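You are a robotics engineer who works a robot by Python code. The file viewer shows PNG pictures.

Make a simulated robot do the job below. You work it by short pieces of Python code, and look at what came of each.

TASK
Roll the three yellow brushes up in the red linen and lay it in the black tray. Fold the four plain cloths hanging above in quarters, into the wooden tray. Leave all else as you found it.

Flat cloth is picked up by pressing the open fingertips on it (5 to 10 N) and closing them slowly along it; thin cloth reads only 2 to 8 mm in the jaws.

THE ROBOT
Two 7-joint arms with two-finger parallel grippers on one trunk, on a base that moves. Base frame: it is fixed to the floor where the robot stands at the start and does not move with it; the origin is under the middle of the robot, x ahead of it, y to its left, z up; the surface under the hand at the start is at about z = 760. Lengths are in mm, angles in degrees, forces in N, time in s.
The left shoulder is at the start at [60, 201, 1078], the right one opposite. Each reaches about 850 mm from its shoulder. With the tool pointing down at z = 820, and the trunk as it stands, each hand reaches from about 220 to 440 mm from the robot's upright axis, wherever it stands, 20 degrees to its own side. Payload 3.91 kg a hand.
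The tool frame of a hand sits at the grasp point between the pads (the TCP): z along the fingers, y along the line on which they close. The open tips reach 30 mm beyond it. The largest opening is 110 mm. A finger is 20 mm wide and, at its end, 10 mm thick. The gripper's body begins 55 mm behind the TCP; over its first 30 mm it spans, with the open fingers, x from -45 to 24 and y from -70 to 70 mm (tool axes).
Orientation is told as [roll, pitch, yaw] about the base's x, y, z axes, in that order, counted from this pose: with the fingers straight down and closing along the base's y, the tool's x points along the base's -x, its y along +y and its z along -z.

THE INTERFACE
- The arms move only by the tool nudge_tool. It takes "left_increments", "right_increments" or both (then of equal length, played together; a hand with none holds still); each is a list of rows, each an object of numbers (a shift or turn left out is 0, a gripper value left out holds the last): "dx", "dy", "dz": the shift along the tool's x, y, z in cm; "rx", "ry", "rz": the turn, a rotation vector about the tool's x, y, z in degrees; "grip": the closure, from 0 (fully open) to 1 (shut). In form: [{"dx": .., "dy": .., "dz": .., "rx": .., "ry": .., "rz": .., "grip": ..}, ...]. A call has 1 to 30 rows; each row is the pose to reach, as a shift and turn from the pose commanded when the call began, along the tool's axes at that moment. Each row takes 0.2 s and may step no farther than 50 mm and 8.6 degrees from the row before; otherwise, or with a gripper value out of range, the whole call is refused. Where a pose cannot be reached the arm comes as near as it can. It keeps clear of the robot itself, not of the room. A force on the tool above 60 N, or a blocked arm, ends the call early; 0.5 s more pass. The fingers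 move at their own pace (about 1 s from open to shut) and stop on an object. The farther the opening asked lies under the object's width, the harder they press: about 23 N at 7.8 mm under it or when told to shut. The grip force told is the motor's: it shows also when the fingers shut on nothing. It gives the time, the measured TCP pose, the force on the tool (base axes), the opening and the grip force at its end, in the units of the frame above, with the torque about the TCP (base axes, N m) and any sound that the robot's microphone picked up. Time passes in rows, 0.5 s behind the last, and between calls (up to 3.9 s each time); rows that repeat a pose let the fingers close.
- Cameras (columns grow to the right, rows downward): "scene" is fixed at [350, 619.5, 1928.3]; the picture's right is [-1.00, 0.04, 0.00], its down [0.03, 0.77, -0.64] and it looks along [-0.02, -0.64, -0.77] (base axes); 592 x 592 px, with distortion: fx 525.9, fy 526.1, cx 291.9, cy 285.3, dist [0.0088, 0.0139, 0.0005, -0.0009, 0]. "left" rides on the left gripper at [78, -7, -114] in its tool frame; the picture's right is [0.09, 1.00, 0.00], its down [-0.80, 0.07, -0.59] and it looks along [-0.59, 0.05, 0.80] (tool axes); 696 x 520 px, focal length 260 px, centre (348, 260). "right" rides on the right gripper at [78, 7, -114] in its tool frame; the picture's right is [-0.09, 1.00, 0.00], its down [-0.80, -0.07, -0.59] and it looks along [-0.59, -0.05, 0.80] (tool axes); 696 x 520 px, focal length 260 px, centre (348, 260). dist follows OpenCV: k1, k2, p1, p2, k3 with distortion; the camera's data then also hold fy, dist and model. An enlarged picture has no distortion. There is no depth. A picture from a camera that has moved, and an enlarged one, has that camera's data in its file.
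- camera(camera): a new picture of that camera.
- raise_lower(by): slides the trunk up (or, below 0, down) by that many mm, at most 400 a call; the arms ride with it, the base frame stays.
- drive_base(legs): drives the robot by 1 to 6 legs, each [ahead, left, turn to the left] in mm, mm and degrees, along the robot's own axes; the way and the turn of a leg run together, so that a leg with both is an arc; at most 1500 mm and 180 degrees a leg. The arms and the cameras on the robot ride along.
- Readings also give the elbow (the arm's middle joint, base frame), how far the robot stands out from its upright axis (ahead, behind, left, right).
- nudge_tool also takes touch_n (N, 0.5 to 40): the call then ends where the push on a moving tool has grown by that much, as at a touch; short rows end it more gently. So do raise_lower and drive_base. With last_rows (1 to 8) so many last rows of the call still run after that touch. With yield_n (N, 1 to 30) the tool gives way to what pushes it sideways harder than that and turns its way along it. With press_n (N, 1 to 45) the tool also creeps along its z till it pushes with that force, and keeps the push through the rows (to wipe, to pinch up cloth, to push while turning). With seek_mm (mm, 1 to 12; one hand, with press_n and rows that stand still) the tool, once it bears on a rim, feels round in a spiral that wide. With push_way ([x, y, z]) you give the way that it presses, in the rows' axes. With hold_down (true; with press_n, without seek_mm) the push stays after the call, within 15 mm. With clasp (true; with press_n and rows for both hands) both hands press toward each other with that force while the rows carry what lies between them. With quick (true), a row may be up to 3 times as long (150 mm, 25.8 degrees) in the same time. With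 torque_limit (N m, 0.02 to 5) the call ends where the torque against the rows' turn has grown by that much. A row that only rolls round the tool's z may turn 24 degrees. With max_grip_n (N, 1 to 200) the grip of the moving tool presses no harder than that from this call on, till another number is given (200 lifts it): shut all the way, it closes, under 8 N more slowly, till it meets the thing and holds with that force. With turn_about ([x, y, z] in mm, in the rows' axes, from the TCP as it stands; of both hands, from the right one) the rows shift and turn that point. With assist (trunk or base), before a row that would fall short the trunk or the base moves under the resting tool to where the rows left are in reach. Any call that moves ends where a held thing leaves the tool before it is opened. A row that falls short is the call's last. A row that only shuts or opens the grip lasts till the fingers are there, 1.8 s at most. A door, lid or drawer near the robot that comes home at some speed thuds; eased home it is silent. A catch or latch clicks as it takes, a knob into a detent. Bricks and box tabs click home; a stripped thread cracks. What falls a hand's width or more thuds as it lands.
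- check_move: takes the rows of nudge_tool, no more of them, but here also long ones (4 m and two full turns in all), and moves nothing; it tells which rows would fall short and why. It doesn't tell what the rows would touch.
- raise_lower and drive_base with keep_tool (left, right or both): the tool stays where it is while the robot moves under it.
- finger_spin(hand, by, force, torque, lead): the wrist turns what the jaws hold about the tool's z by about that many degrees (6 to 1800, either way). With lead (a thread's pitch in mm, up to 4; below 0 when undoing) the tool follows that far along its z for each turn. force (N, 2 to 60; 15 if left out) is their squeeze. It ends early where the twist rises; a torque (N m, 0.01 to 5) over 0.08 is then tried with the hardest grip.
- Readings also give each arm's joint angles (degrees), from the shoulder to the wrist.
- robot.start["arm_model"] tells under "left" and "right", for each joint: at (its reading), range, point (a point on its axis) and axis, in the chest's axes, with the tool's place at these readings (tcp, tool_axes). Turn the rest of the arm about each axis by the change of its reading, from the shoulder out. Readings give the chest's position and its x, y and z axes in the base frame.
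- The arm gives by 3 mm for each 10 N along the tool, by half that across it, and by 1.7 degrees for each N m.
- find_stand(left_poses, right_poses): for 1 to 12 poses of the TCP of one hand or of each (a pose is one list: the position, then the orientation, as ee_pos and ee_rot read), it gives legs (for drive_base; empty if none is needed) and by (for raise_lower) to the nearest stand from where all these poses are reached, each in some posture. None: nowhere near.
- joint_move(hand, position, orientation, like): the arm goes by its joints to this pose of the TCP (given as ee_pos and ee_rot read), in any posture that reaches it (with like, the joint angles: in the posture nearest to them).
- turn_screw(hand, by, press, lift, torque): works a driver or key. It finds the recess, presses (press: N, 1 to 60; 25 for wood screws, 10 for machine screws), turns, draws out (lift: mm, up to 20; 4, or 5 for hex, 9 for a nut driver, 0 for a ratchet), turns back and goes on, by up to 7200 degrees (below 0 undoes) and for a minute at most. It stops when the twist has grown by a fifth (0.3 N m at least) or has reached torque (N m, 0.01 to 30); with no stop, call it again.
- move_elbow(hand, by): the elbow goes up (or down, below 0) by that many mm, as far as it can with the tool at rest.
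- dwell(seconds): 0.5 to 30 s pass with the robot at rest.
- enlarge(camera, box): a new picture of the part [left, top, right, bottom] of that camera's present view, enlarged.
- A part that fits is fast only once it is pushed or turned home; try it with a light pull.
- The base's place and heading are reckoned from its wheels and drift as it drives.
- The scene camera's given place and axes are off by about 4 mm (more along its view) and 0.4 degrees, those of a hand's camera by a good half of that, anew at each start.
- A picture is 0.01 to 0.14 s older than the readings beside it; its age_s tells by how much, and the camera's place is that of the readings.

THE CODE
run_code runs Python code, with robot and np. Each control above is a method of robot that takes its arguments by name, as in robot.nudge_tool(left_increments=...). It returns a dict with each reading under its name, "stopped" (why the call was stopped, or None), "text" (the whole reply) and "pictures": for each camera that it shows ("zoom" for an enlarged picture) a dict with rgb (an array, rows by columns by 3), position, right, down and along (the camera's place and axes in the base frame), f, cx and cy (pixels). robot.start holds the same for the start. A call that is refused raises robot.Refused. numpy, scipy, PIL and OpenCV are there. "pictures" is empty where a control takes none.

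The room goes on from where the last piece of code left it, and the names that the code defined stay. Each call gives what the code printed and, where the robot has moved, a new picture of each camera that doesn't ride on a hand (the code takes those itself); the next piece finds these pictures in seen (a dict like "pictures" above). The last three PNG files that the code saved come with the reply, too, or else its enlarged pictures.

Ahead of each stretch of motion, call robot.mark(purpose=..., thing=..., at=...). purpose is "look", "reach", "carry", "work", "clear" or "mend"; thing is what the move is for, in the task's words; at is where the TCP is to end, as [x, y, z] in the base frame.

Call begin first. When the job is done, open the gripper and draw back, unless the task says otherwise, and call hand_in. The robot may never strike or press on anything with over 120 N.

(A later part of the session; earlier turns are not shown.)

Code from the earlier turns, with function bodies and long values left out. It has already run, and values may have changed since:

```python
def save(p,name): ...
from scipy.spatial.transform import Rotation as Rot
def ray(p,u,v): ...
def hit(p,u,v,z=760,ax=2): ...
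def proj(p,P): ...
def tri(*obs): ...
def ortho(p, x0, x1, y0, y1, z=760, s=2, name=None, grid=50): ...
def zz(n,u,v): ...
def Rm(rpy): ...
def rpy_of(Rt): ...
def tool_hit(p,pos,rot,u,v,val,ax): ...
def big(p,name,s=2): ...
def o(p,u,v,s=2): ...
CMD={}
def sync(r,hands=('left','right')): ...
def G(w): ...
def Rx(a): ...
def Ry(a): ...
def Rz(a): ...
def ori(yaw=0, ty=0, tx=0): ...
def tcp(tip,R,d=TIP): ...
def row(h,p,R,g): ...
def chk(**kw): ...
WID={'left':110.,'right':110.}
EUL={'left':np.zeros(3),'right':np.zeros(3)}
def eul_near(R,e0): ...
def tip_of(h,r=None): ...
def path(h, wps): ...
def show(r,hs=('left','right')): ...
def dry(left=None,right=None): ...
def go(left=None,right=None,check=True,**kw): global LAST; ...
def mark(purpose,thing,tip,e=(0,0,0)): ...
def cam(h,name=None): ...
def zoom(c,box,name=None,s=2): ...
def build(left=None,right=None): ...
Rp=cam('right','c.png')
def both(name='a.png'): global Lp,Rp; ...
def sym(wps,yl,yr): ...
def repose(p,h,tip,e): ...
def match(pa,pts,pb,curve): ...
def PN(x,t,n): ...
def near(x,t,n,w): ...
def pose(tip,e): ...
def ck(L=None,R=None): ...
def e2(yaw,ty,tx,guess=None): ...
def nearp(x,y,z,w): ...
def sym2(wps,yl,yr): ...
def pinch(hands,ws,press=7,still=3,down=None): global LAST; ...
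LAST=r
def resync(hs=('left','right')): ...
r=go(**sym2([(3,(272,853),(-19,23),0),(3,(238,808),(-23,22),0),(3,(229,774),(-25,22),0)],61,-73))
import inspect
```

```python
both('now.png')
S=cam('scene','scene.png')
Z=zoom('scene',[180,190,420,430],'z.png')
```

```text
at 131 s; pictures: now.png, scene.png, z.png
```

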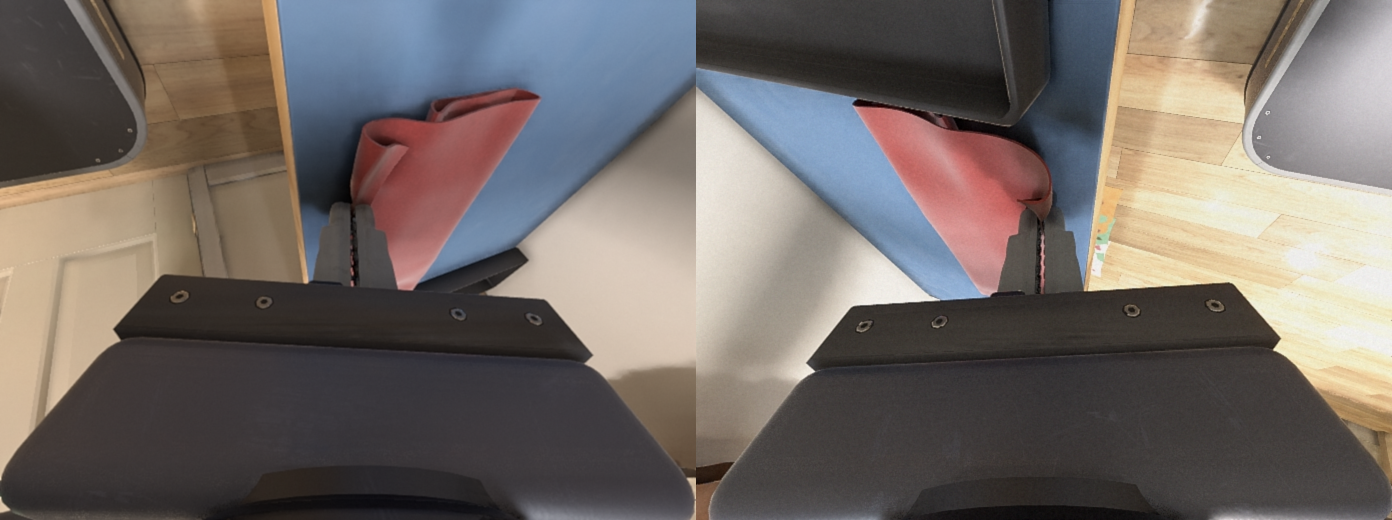

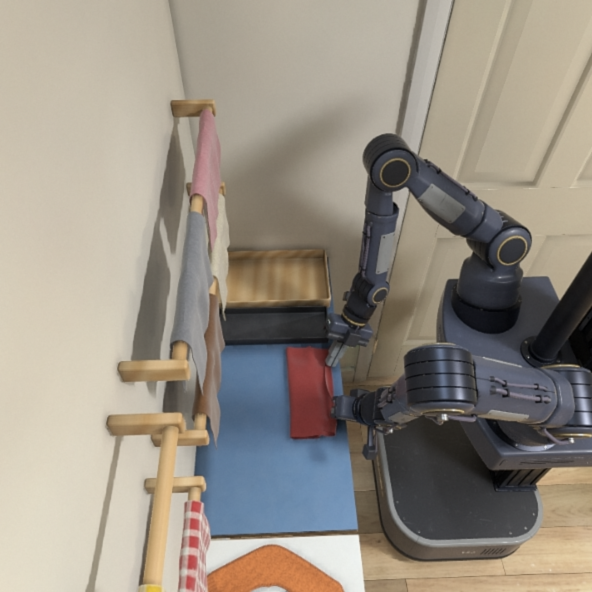

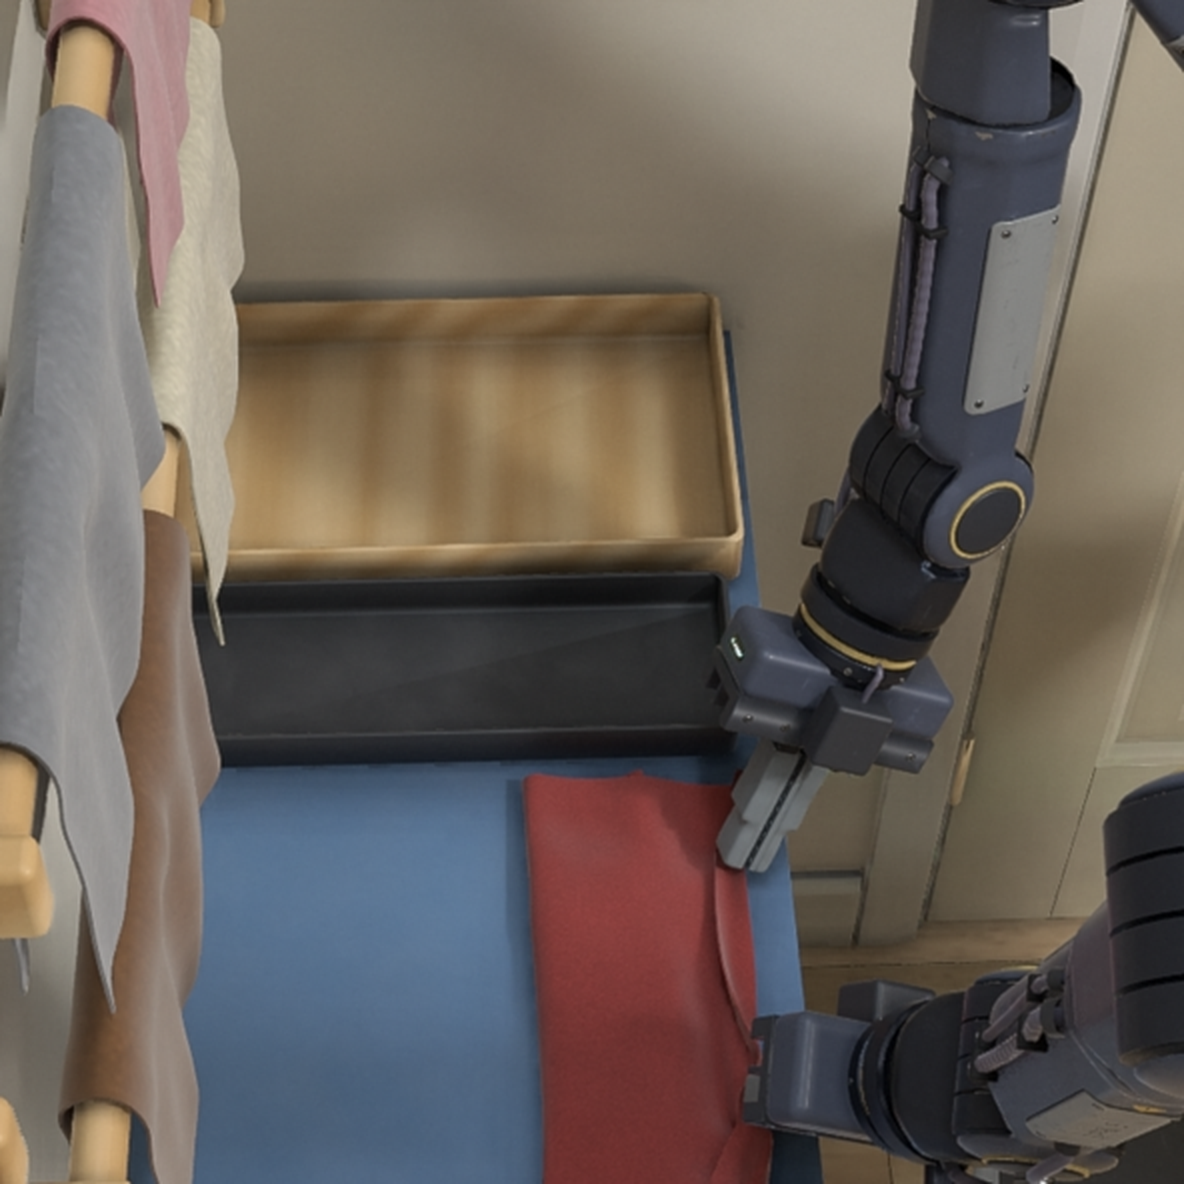

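```python
print({k:[ (j['range']) for j in v['joints']] if 'joints' in v else list(v.keys()) for k,v in robot.start['arm_model'].items() if isinstance(v,dict)})
Lw=[(2,[228,62,772],None,22),(1,None,None,22),(3,[203,70,782],None,24),(7,[165,190,880],(-90,-15,-5),45)]
Rw=[(2,[228,-72,772],None,22),(1,None,None,22),(3,[203,-78,782],None,24),(7,[135,-15,850],(90,0,0),90)]
dry(left=Lw,right=Rw)
for bx in (-60,-40,-20):
    pass
print(robot.find_stand(right_poses=[pose([301,-5,762],(90,0,0)),pose([378,-203,768],(0,0,0)),pose([378,-260,850],(0,0,0))])['text'])
print(robot.find_stand(left_poses=[pose([478,193,1362],(-90,-30,0)),pose([470,193,1420],(-90,-30,0))],right_poses=[pose([478,53,1362],(90,-30,0)),pose([470,53,1420],(90,-30,0))])['text'])
print(robot.find_stand(left_poses=[pose([478,-90,1362],(-90,-30,0)),pose([470,-90,1420],(-90,-30,0))],right_poses=[pose([478,-230,1362],(90,-30,0)),pose([470,-230,1420],(90,-30,0))])['text'])
print(LAST['text'])
```

```text
{'left': ['at', 'range', 'point', 'axis', 'slides', 'tcp', 'tool_axes'], 'right': ['at', 'range', 'point', 'axis', 'slides', 'tcp', 'tool_axes']}
check: every row is in reach
legs: [[75.0, 0.0, 0.0]]
by: 0.0
legs: [[375.0, 150.0, 0.0]]
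by: 0.0
legs: [[375.0, -75.0, 0.0]]
by: 0.0
time_s: 131.3
left_ee_pos: [216.6, 73.1, 799.9]
left_ee_rot: [26.5, -19.8, -99.9]
left_wrist_force: [0.3, -0.2, 0.4]
left_ft_torque: [0.01, 0.05, -0.02]
left_width: 1.7
left_grasp_force: 23.1
left_joint angles: [-3.0, 54.6, -0.6, 124.2, -8.3, -22.1, -88.2]
left_elbow: [128.0, 254.9, 1267.0]
right_ee_pos: [216.7, -83.6, 799.0]
right_ee_rot: [-26.6, -19.8, 99.7]
right_wrist_force: [-0.1, 0.4, 0.0]
right_ft_torque: [-0.02, -0.03, -0.02]
right_width: 2.4
right_grasp_force: 16.8
right_joint angles: [-9.2, 54.7, -9.4, 124.4, -23.1, -24.0, -70.7]
right_elbow: [125.0, -228.0, 1277.0]
left joints allow a turn about the tool's z of: [190.0, -360.0]
right joints allow a turn about the tool's z of: [360.0, -190.0]
trunk travel left (down, up): [-522.0, 68.0]
robot x, y, heading: [-206.8, -3.2, -0.3]
stands out: [460.0, 290.0, 320.0, 290.0]
chest position: [-204.6, -0.1, 1078.2]
chest axes: [[1.0, -0.0014, -0.0022], [0.0014, 1.0, -0.0001], [0.0022, 0.0001, 1.0]]
stops so far: 1
at 131 s; pictures: scene
```

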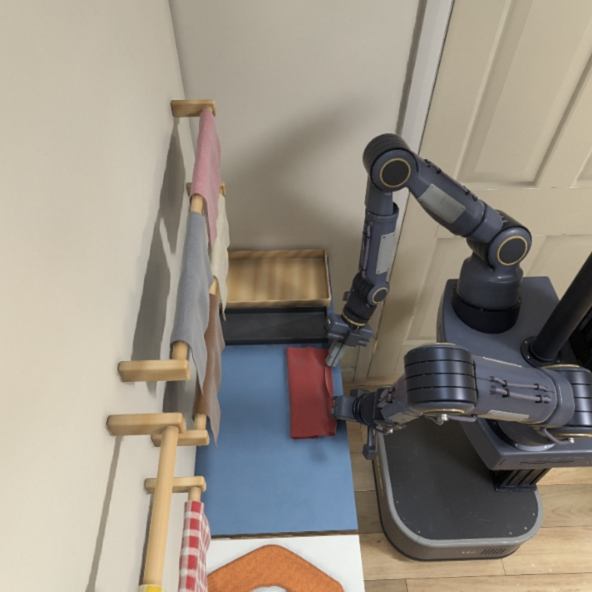

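```python
AM=robot.start['arm_model']
from scipy.optimize import least_squares
def fk(h,q,ch):
    m=AM[h]; T=np.eye(3); t=np.zeros(3); pts=[]
    for i in range(7):
        a=np.array(m['axis'][i]); a=a/np.linalg.norm(a); p=np.array(m['point'][i])
        pts.append(T@p+t+ch)
        Ri=Rot.from_rotvec(a*np.radians(q[i]-m['at'][i])).as_matrix()
        t=t+T@(p-Ri@p); T=T@Ri
    return T@np.array(m['tcp'])+t+ch, T@np.array(m['tool_axes']).T, pts
for h in ('left','right'):
    p,R,pts=fk(h,LAST[h+'_joint angles'],np.array(LAST['chest position'])); print(p,LAST[h+'_ee_pos'],pts[3],LAST[h+'_elbow'])
def ik(h,tip,e,ch,q0):
    R=ori(*e); P=tcp(tip,R); rg=np.array(AM[h]['range'])
    def f(q):
        p,Rr,_=fk(h,q,np.array(ch,float)); return np.r_[p-P,Rot.from_matrix(Rr@R.T).as_rotvec()*200,(q-q0)*0.01]
    s=least_squares(f,np.clip(q0,rg[:,0]+4,rg[:,1]-4),bounds=(rg[:,0]+3,rg[:,1]-3))
    return s.x,np.linalg.norm(s.fun[:6]),fk(h,s.x,np.array(ch,float))[2]
mark('clear','red linen',[135,-15,850],(90,0,0))
r=go(left=Lw,right=Rw)
both('a.png')
```

```text
[215.8  72.7 801.8] [216.6, 73.1, 799.9] [ 128.6  254.3 1267.9] [128.0, 254.9, 1267.0]
[216.2 -83.2 800.7] [216.7, -83.6, 799.0] [ 125.8 -227.6 1277.5] [125.0, -228.0, 1277.0]
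left: tip [164.7 191.1 880.9] eul [-90.1 -15.   -5. ] F [0.2 0.  0.3] w 44.5 gf 0.1 elb [ -25.  237. 1392.] q [-31  25 -35 135  -4   9 -88]
right: tip [134.4 -14.  849.9] eul [89.8 -0.2  0.3] F [-0.5 -0.1 -0.5] w 90.4 gf 0.0 elb [   9. -100. 1360.] q [-51  47 -22 118  -1  28 -56]
t 134.7 stopped: None chest z 1078.3
  >> ["left joints allow a turn about the tool's z of: [140.0, -320.0]", "right joints allow a turn about the tool's z of: [280.0, -170.0]", 'stops so far: 1']
at 135 s; pictures: scene, a.png
```

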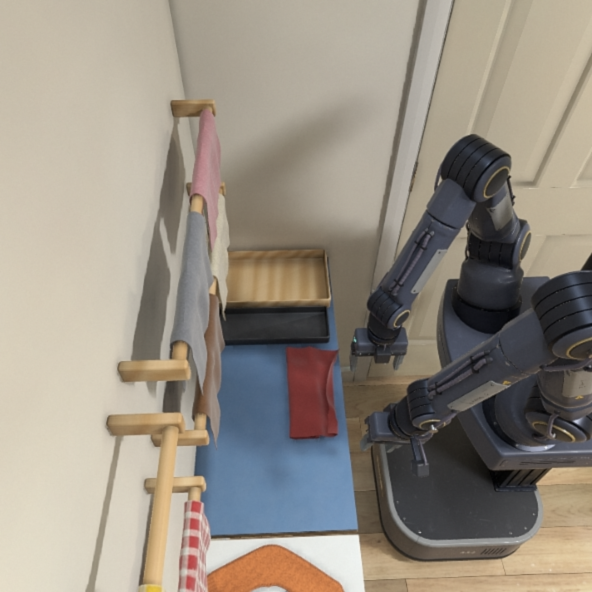

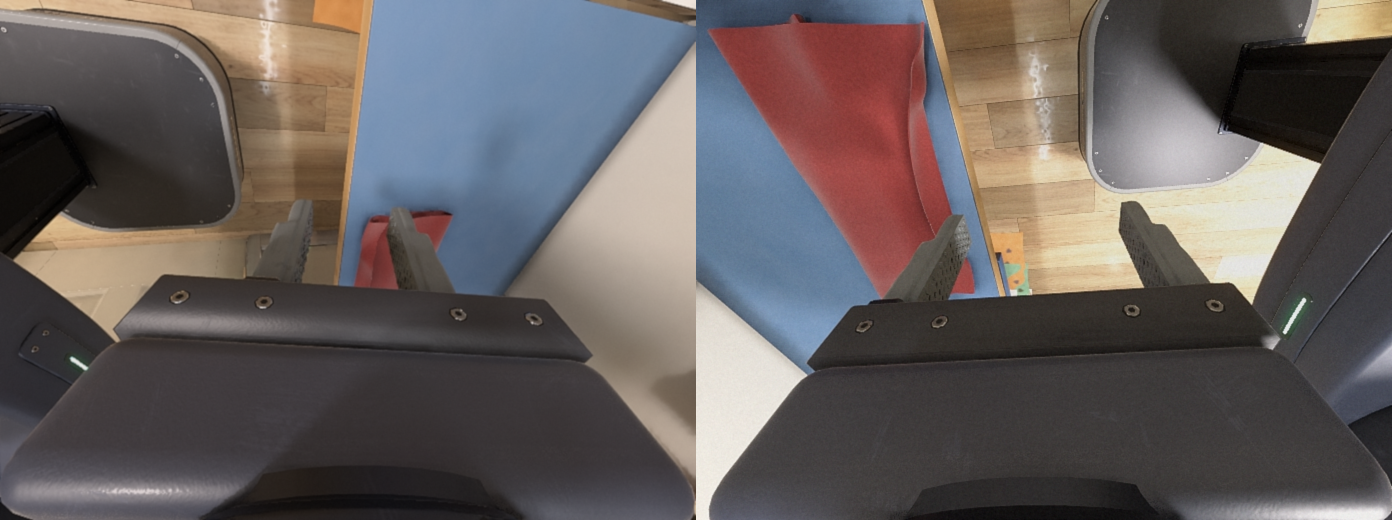

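```python
qL=np.array(LAST['left_joint angles']);qR=np.array(LAST['right_joint angles'])
for bx in (-100,-60,-20):
  for dz in (0,60):
    for th in (30,45,60):
        ch=[bx+2,0,1078+dz]; out=[]
        for h,y,yaw,q0 in (('left',193,-90,qL),('right',53,90,qR),('left',-90,-90,qL),('right',-230,90,qR)):
            q,err,pts=ik(h,[470,y,1410],(yaw,-th,0),ch,q0)
            out.append(f"{h[0]}{y}: e{err:.0f} q4 {q[3]:.0f} q6 {q[5]:.0f}")
        print(bx,dz,th,' | '.join(out))
Z=zoom('scene',[260,320,390,450],'z.png')
ortho(Z,180,400,-170,160,z=775,s=3,name='o.png')
```

```text
-100 0 30 l193: e10 q4 5 q6 109 | r53: e44 q4 5 q6 102 | l-90: e53 q4 5 q6 99 | r-230: e11 q4 5 q6 109
-100 0 45 l193: e0 q4 43 q6 78 | r53: e5 q4 5 q6 96 | l-90: e15 q4 5 q6 94 | r-230: e0 q4 43 q6 79
-100 0 60 l193: e0 q4 67 q6 55 | r53: e0 q4 45 q6 64 | l-90: e0 q4 37 q6 68 | r-230: e0 q4 66 q6 54
-100 60 30 l193: e0 q4 37 q6 91 | r53: e12 q4 5 q6 104 | l-90: e23 q4 5 q6 102 | r-230: e0 q4 37 q6 91
-100 60 45 l193: e0 q4 62 q6 66 | r53: e0 q4 39 q6 77 | l-90: e0 q4 30 q6 81 | r-230: e0 q4 62 q6 66
-100 60 60 l193: e0 q4 81 q6 46 | r53: e0 q4 62 q6 53 | l-90: e0 q4 56 q6 55 | r-230: e0 q4 81 q6 45
-60 0 30 l193: e0 q4 20 q6 106 | r53: e29 q4 5 q6 107 | l-90: e39 q4 5 q6 105 | r-230: e0 q4 19 q6 107
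-60 0 45 l193: e0 q4 53 q6 78 | r53: e0 q4 24 q6 91 | l-90: e1 q4 5 q6 99 | r-230: e0 q4 52 q6 78
-60 0 60 l193: e0 q4 73 q6 59 | r53: e0 q4 53 q6 65 | l-90: e0 q4 46 q6 67 | r-230: e0 q4 73 q6 58
-60 60 30 l193: e0 q4 49 q6 88 | r53: e0 q4 16 q6 103 | l-90: e7 q4 5 q6 107 | r-230: e0 q4 49 q6 89
-60 60 45 l193: e0 q4 70 q6 68 | r53: e0 q4 49 q6 75 | l-90: e0 q4 42 q6 78 | r-230: e0 q4 70 q6 67
-60 60 60 l193: e0 q4 87 q6 50 | r53: e0 q4 69 q6 54 | l-90: e0 q4 63 q6 55 | r-230: e0 q4 87 q6 49
-20 0 30 l193: e0 q4 35 q6 102 | r53: e15 q4 5 q6 112 | l-90: e26 q4 5 q6 110 | r-230: e0 q4 35 q6 102
-20 0 45 l193: e0 q4 60 q6 81 | r53: e0 q4 36 q6 88 | l-90: e0 q4 26 q6 92 | r-230: e0 q4 60 q6 80
-20 0 60 l193: e0 q4 79 q6 63 | r53: e0 q4 60 q6 66 | l-90: e0 q4 53 q6 67 | r-230: e0 q4 78 q6 62
-20 60 30 l193: e0 q4 58 q6 88 | r53: e0 q4 33 q6 97 | l-90: e0 q4 22 q6 102 | r-230: e0 q4 58 q6 88
-20 60 45 l193: e0 q4 76 q6 71 | r53: e0 q4 57 q6 75 | l-90: e0 q4 51 q6 77 | r-230: e0 q4 76 q6 70
-20 60 60 l193: e0 q4 92 q6 54 | r53: e0 q4 75 q6 57 | l-90: e0 q4 69 q6 56 | r-230: e0 q4 92 q6 52
at 135 s; pictures: z.png, o.png
```

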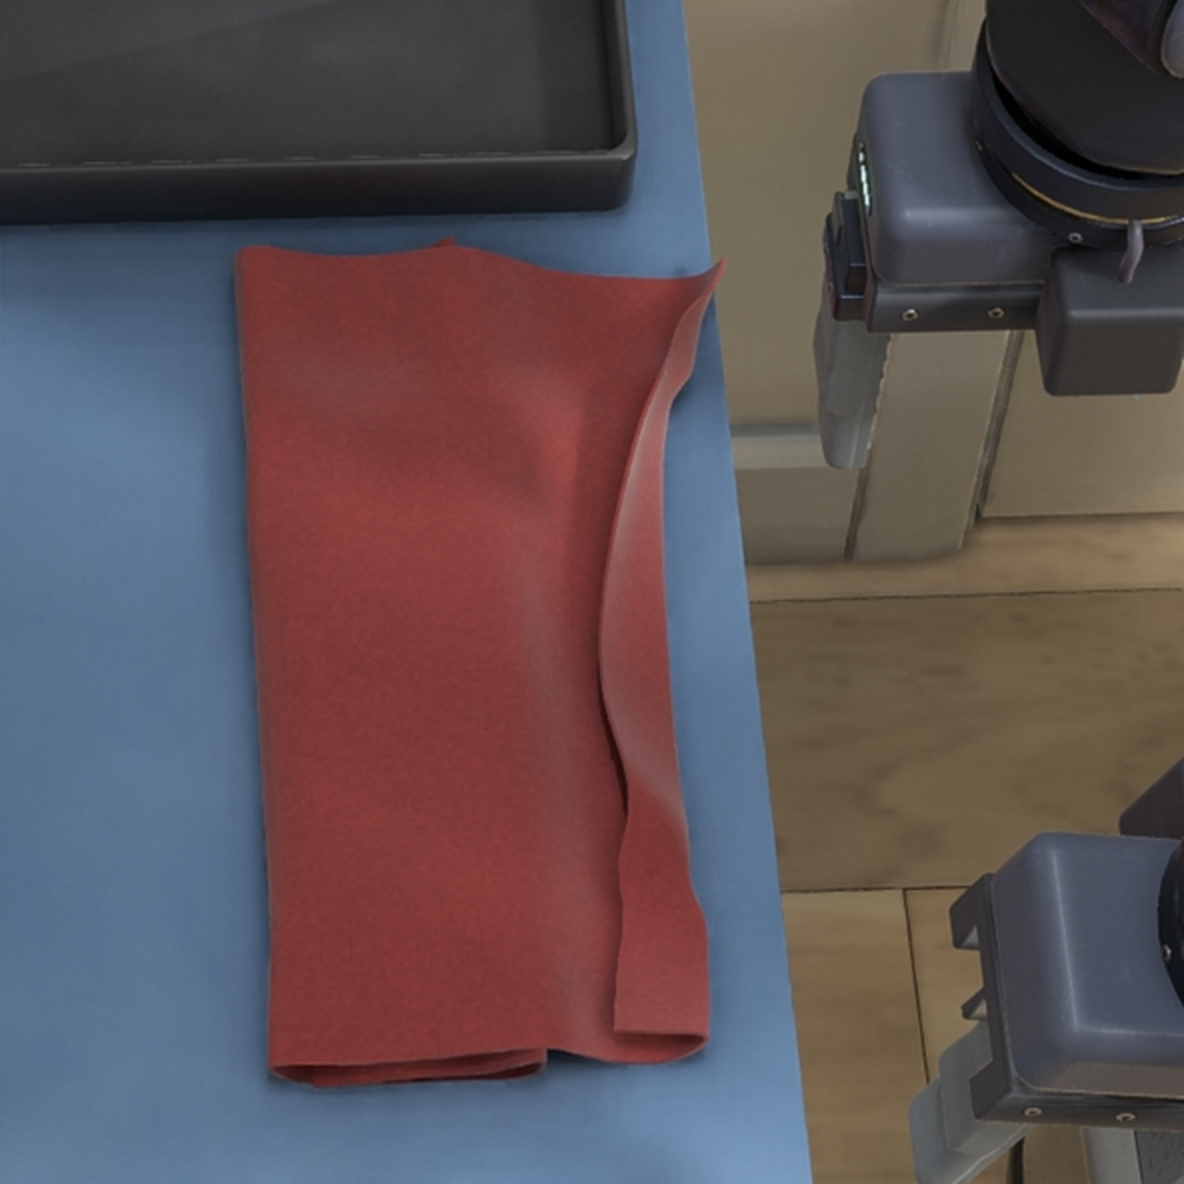

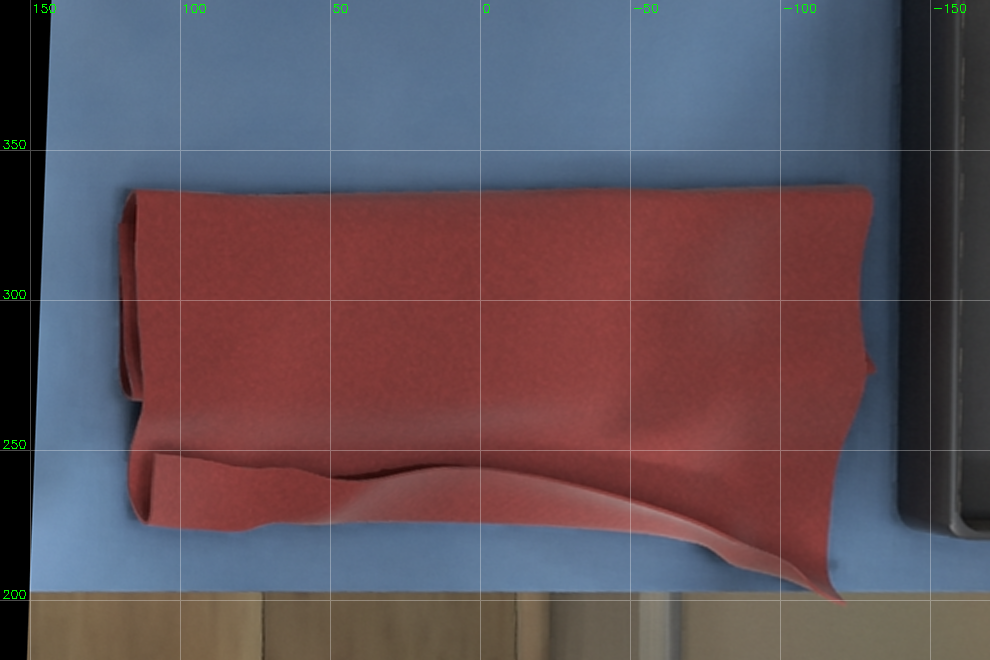

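```python
mark('reach','red linen roll',[284,-14,850],(90,0,0))
r=robot.drive_base(legs=[[150,0,0]]); LAST=r; resync(); show(r)
print(r['robot x, y, heading'])
both('a.png')
Zr=zoom('right',[150,0,550,300],'zr.png')
ortho(Rp,180,400,-170,160,z=778,s=3,name='o.png')
```

```text
left: tip [313.9 188.8 880.2] eul [-90.1 -14.9  -5. ] F [0.3 0.  0.2] w 44.5 gf 0.0 elb [ 125.  235. 1391.] q [-31  25 -35 135  -4   9 -88]
right: tip [284.1 -15.1 850. ] eul [89.8  0.1 -0.2] F [-0.4 -0.2 -0.5] w 90.4 gf 0.1 elb [ 159.  -99. 1359.] q [-51  48 -22 118  -1  29 -55]
t 136.4 stopped: None chest z 1078.3
  >> ['stops so far: 1']
[-57.7, -0.6, -0.2]
at 136 s; pictures: scene, a.png, zr.png, o.png
```

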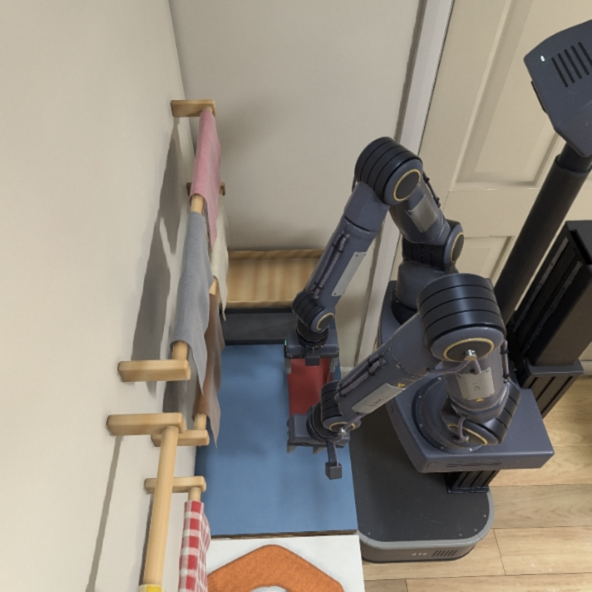

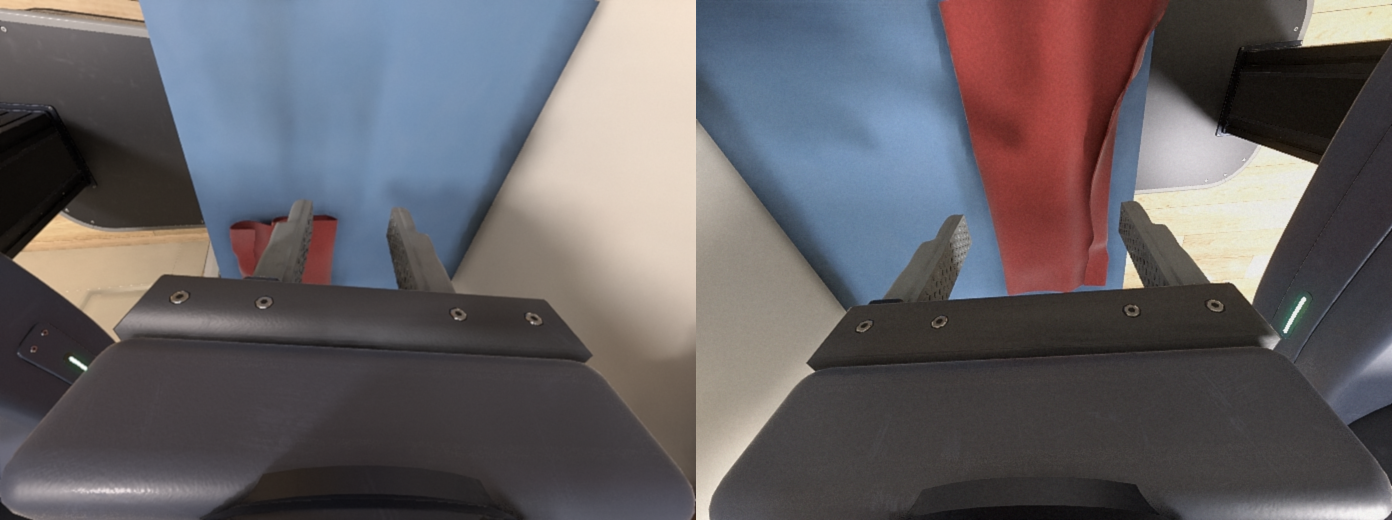

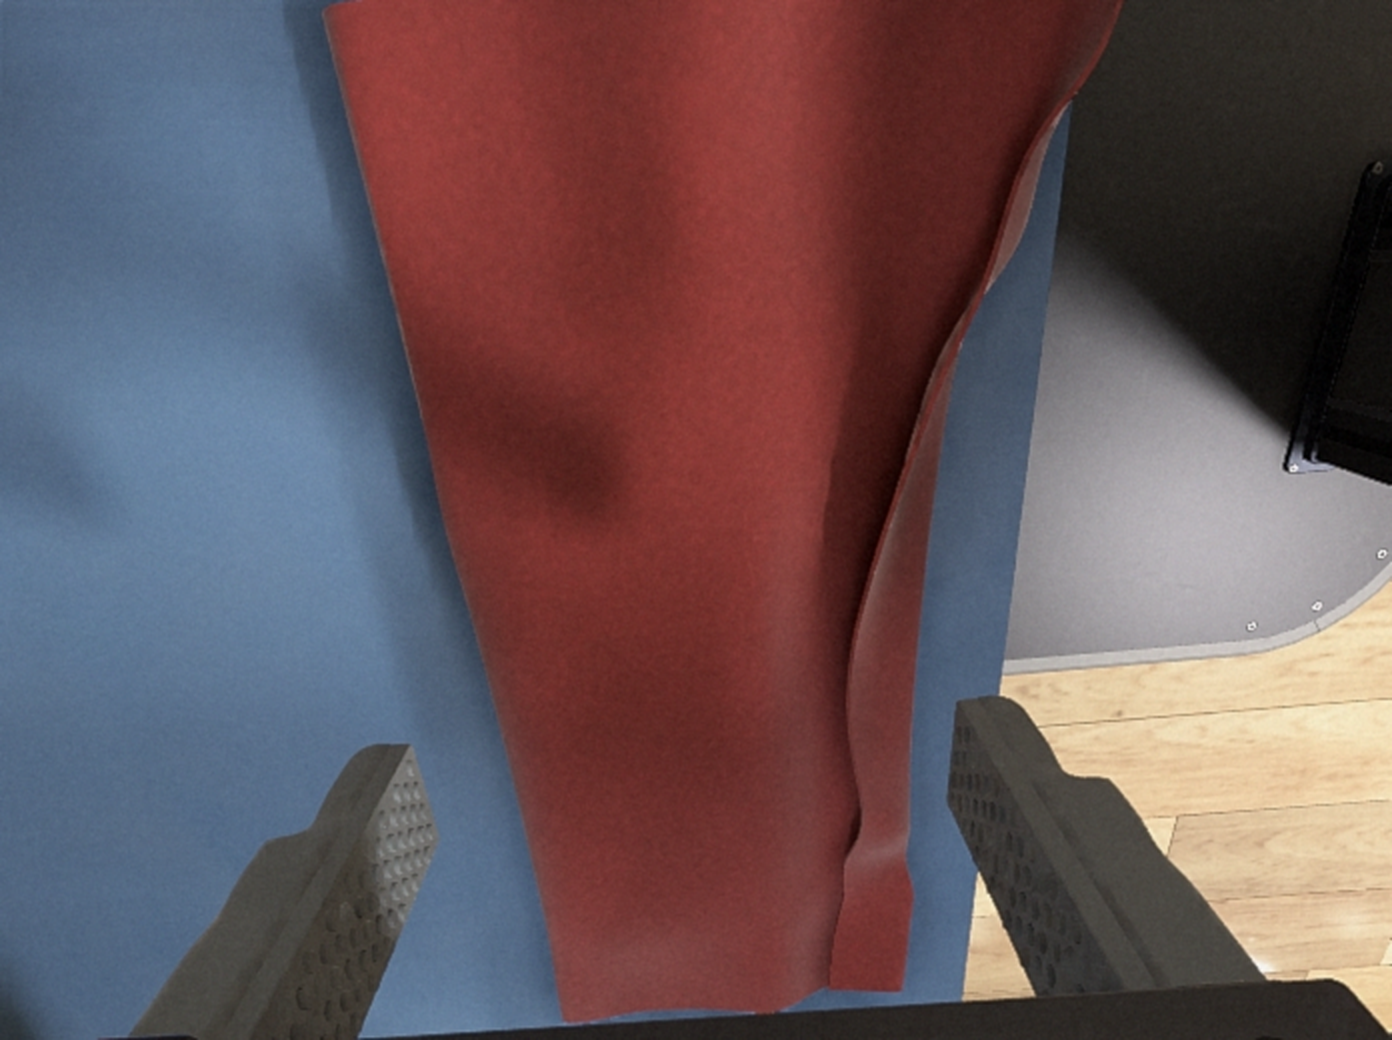

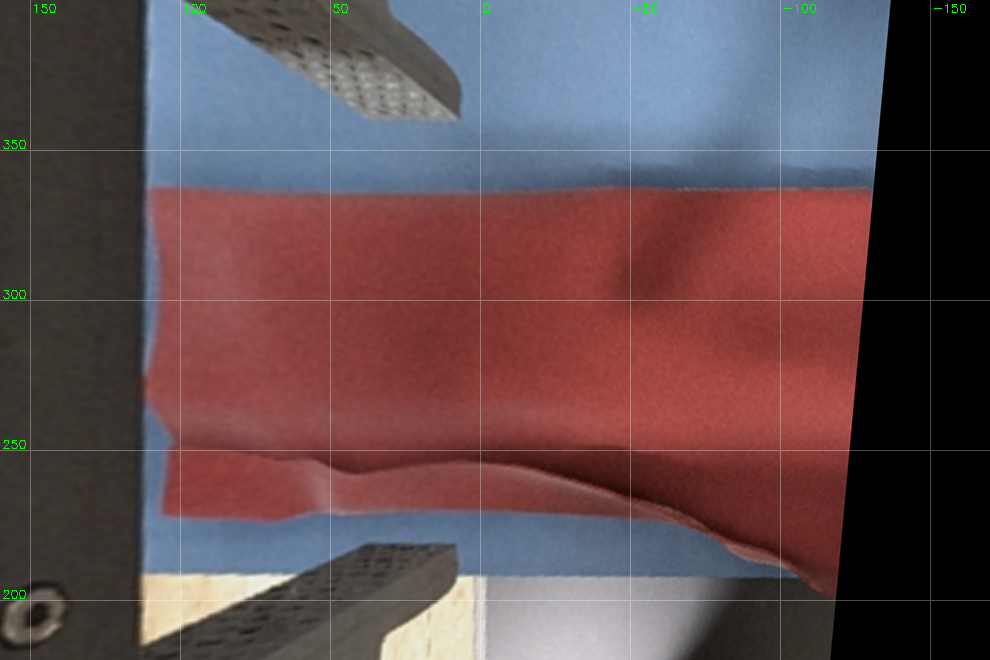

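```python
mark('reach','red linen roll',[299,-3,764.5],(90,0,0))
r=go(right=[(3,[299,-3,800],(90,0,0),88),(4,[299,-3,765],None,None),(1,None,None,None)])
Rp=cam('right','b.png')
```

```text
right: tip [298.5  -3.2 765.8] eul [89.9 -0.1 -0. ] F [-0.5  0.  -0.4] w 87.4 gf 0.0 elb [ 215.  -59. 1298.] q [-45  62 -19 112   0  18 -56]
t 138.9 stopped: None chest z 1078.3
  >> ["right joints allow a turn about the tool's z of: [280.0, -170.0]", 'stops so far: 1']
at 139 s; pictures: scene, b.png
```

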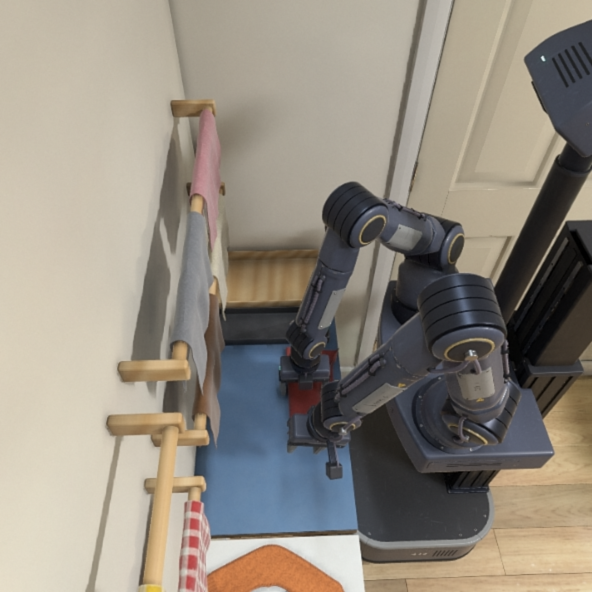

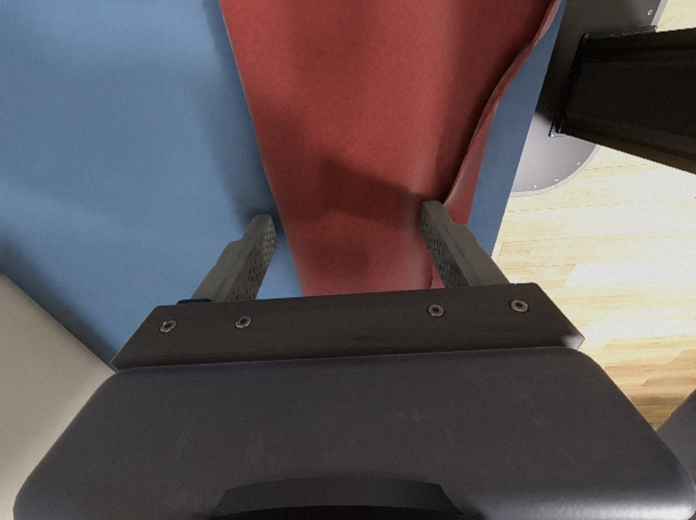

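```python
r=go(right=[(2,[301,-3,763],None,74),(4,None,None,50),(2,None,None,44),(2,None,None,44)],max_grip_n=12)
Rp=cam('right','b.png')
Z=zoom('scene',[260,320,390,450],'z.png')
```

```text
right: tip [300.5  -3.9 763.1] eul [89.9  0.1  0. ] F [-0.2 -0.3  0.1] w 43.5 gf 1.2 elb [ 218.  -60. 1295.] q [-44  63 -18 112   0  18 -56]
t 142.7 stopped: stopped in row 10 (right hand): the held thing left the tool; the commanded pose is now the measured one chest z 1078.3
  >> ['left_mean force: [0.19, 0.01, 0.24]', 'right_mean force: [-0.34, -0.04, 0.43]', "right joints allow a turn about the tool's z of: [280.0, -170.0]", 'stops so far: 1', 'stopped in row 10 (right hand): the held thing left the tool; the commanded pose is now the measured one']
at 143 s; pictures: scene, b.png, z.png
```

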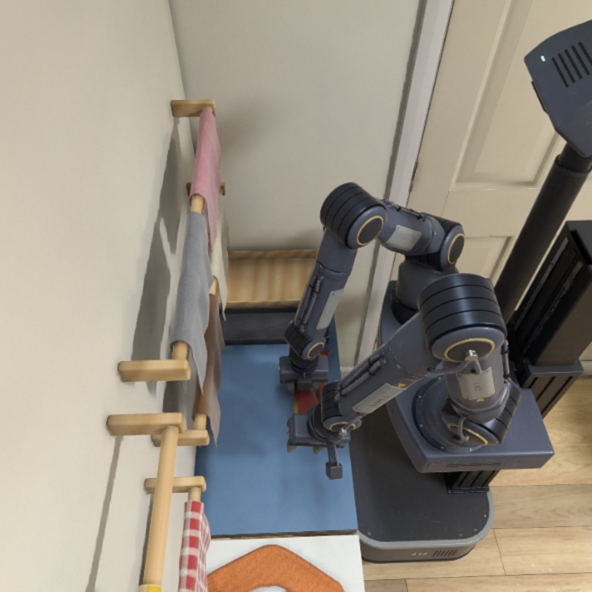

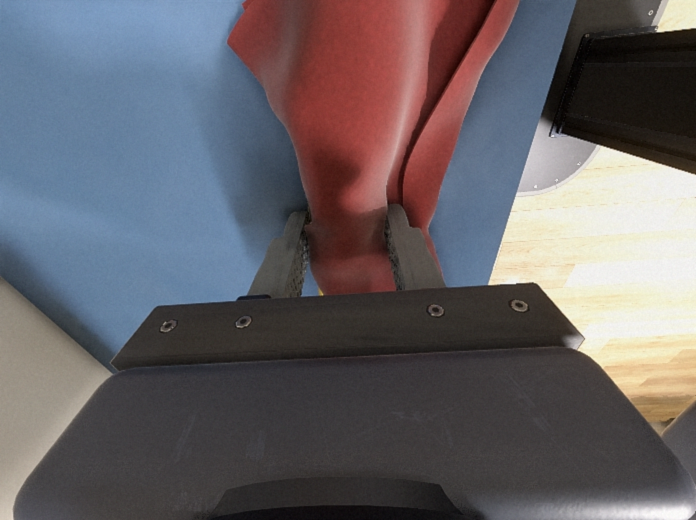

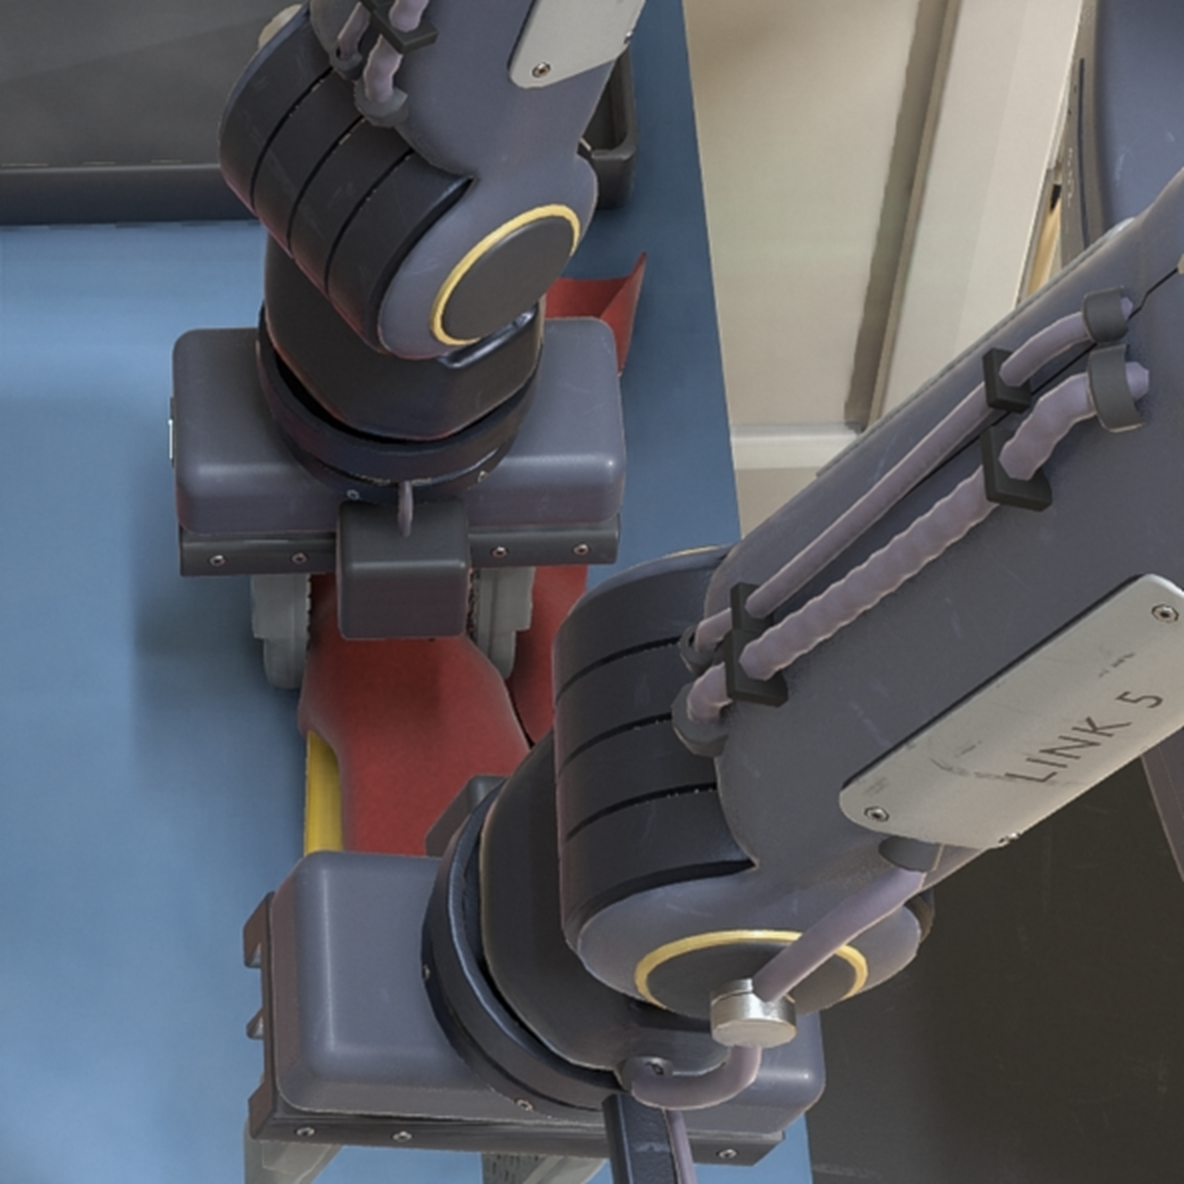

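```python
Lp=cam('left')
Zl=zoom('left',[200,150,420,315],'zl.png')
Zr=zoom('right',[200,0,560,310],'zr.png')
Z=zoom('scene',[275,380,335,440],'z.png')
```

```text
at 143 s; pictures: zl.png, zr.png, z.png
```

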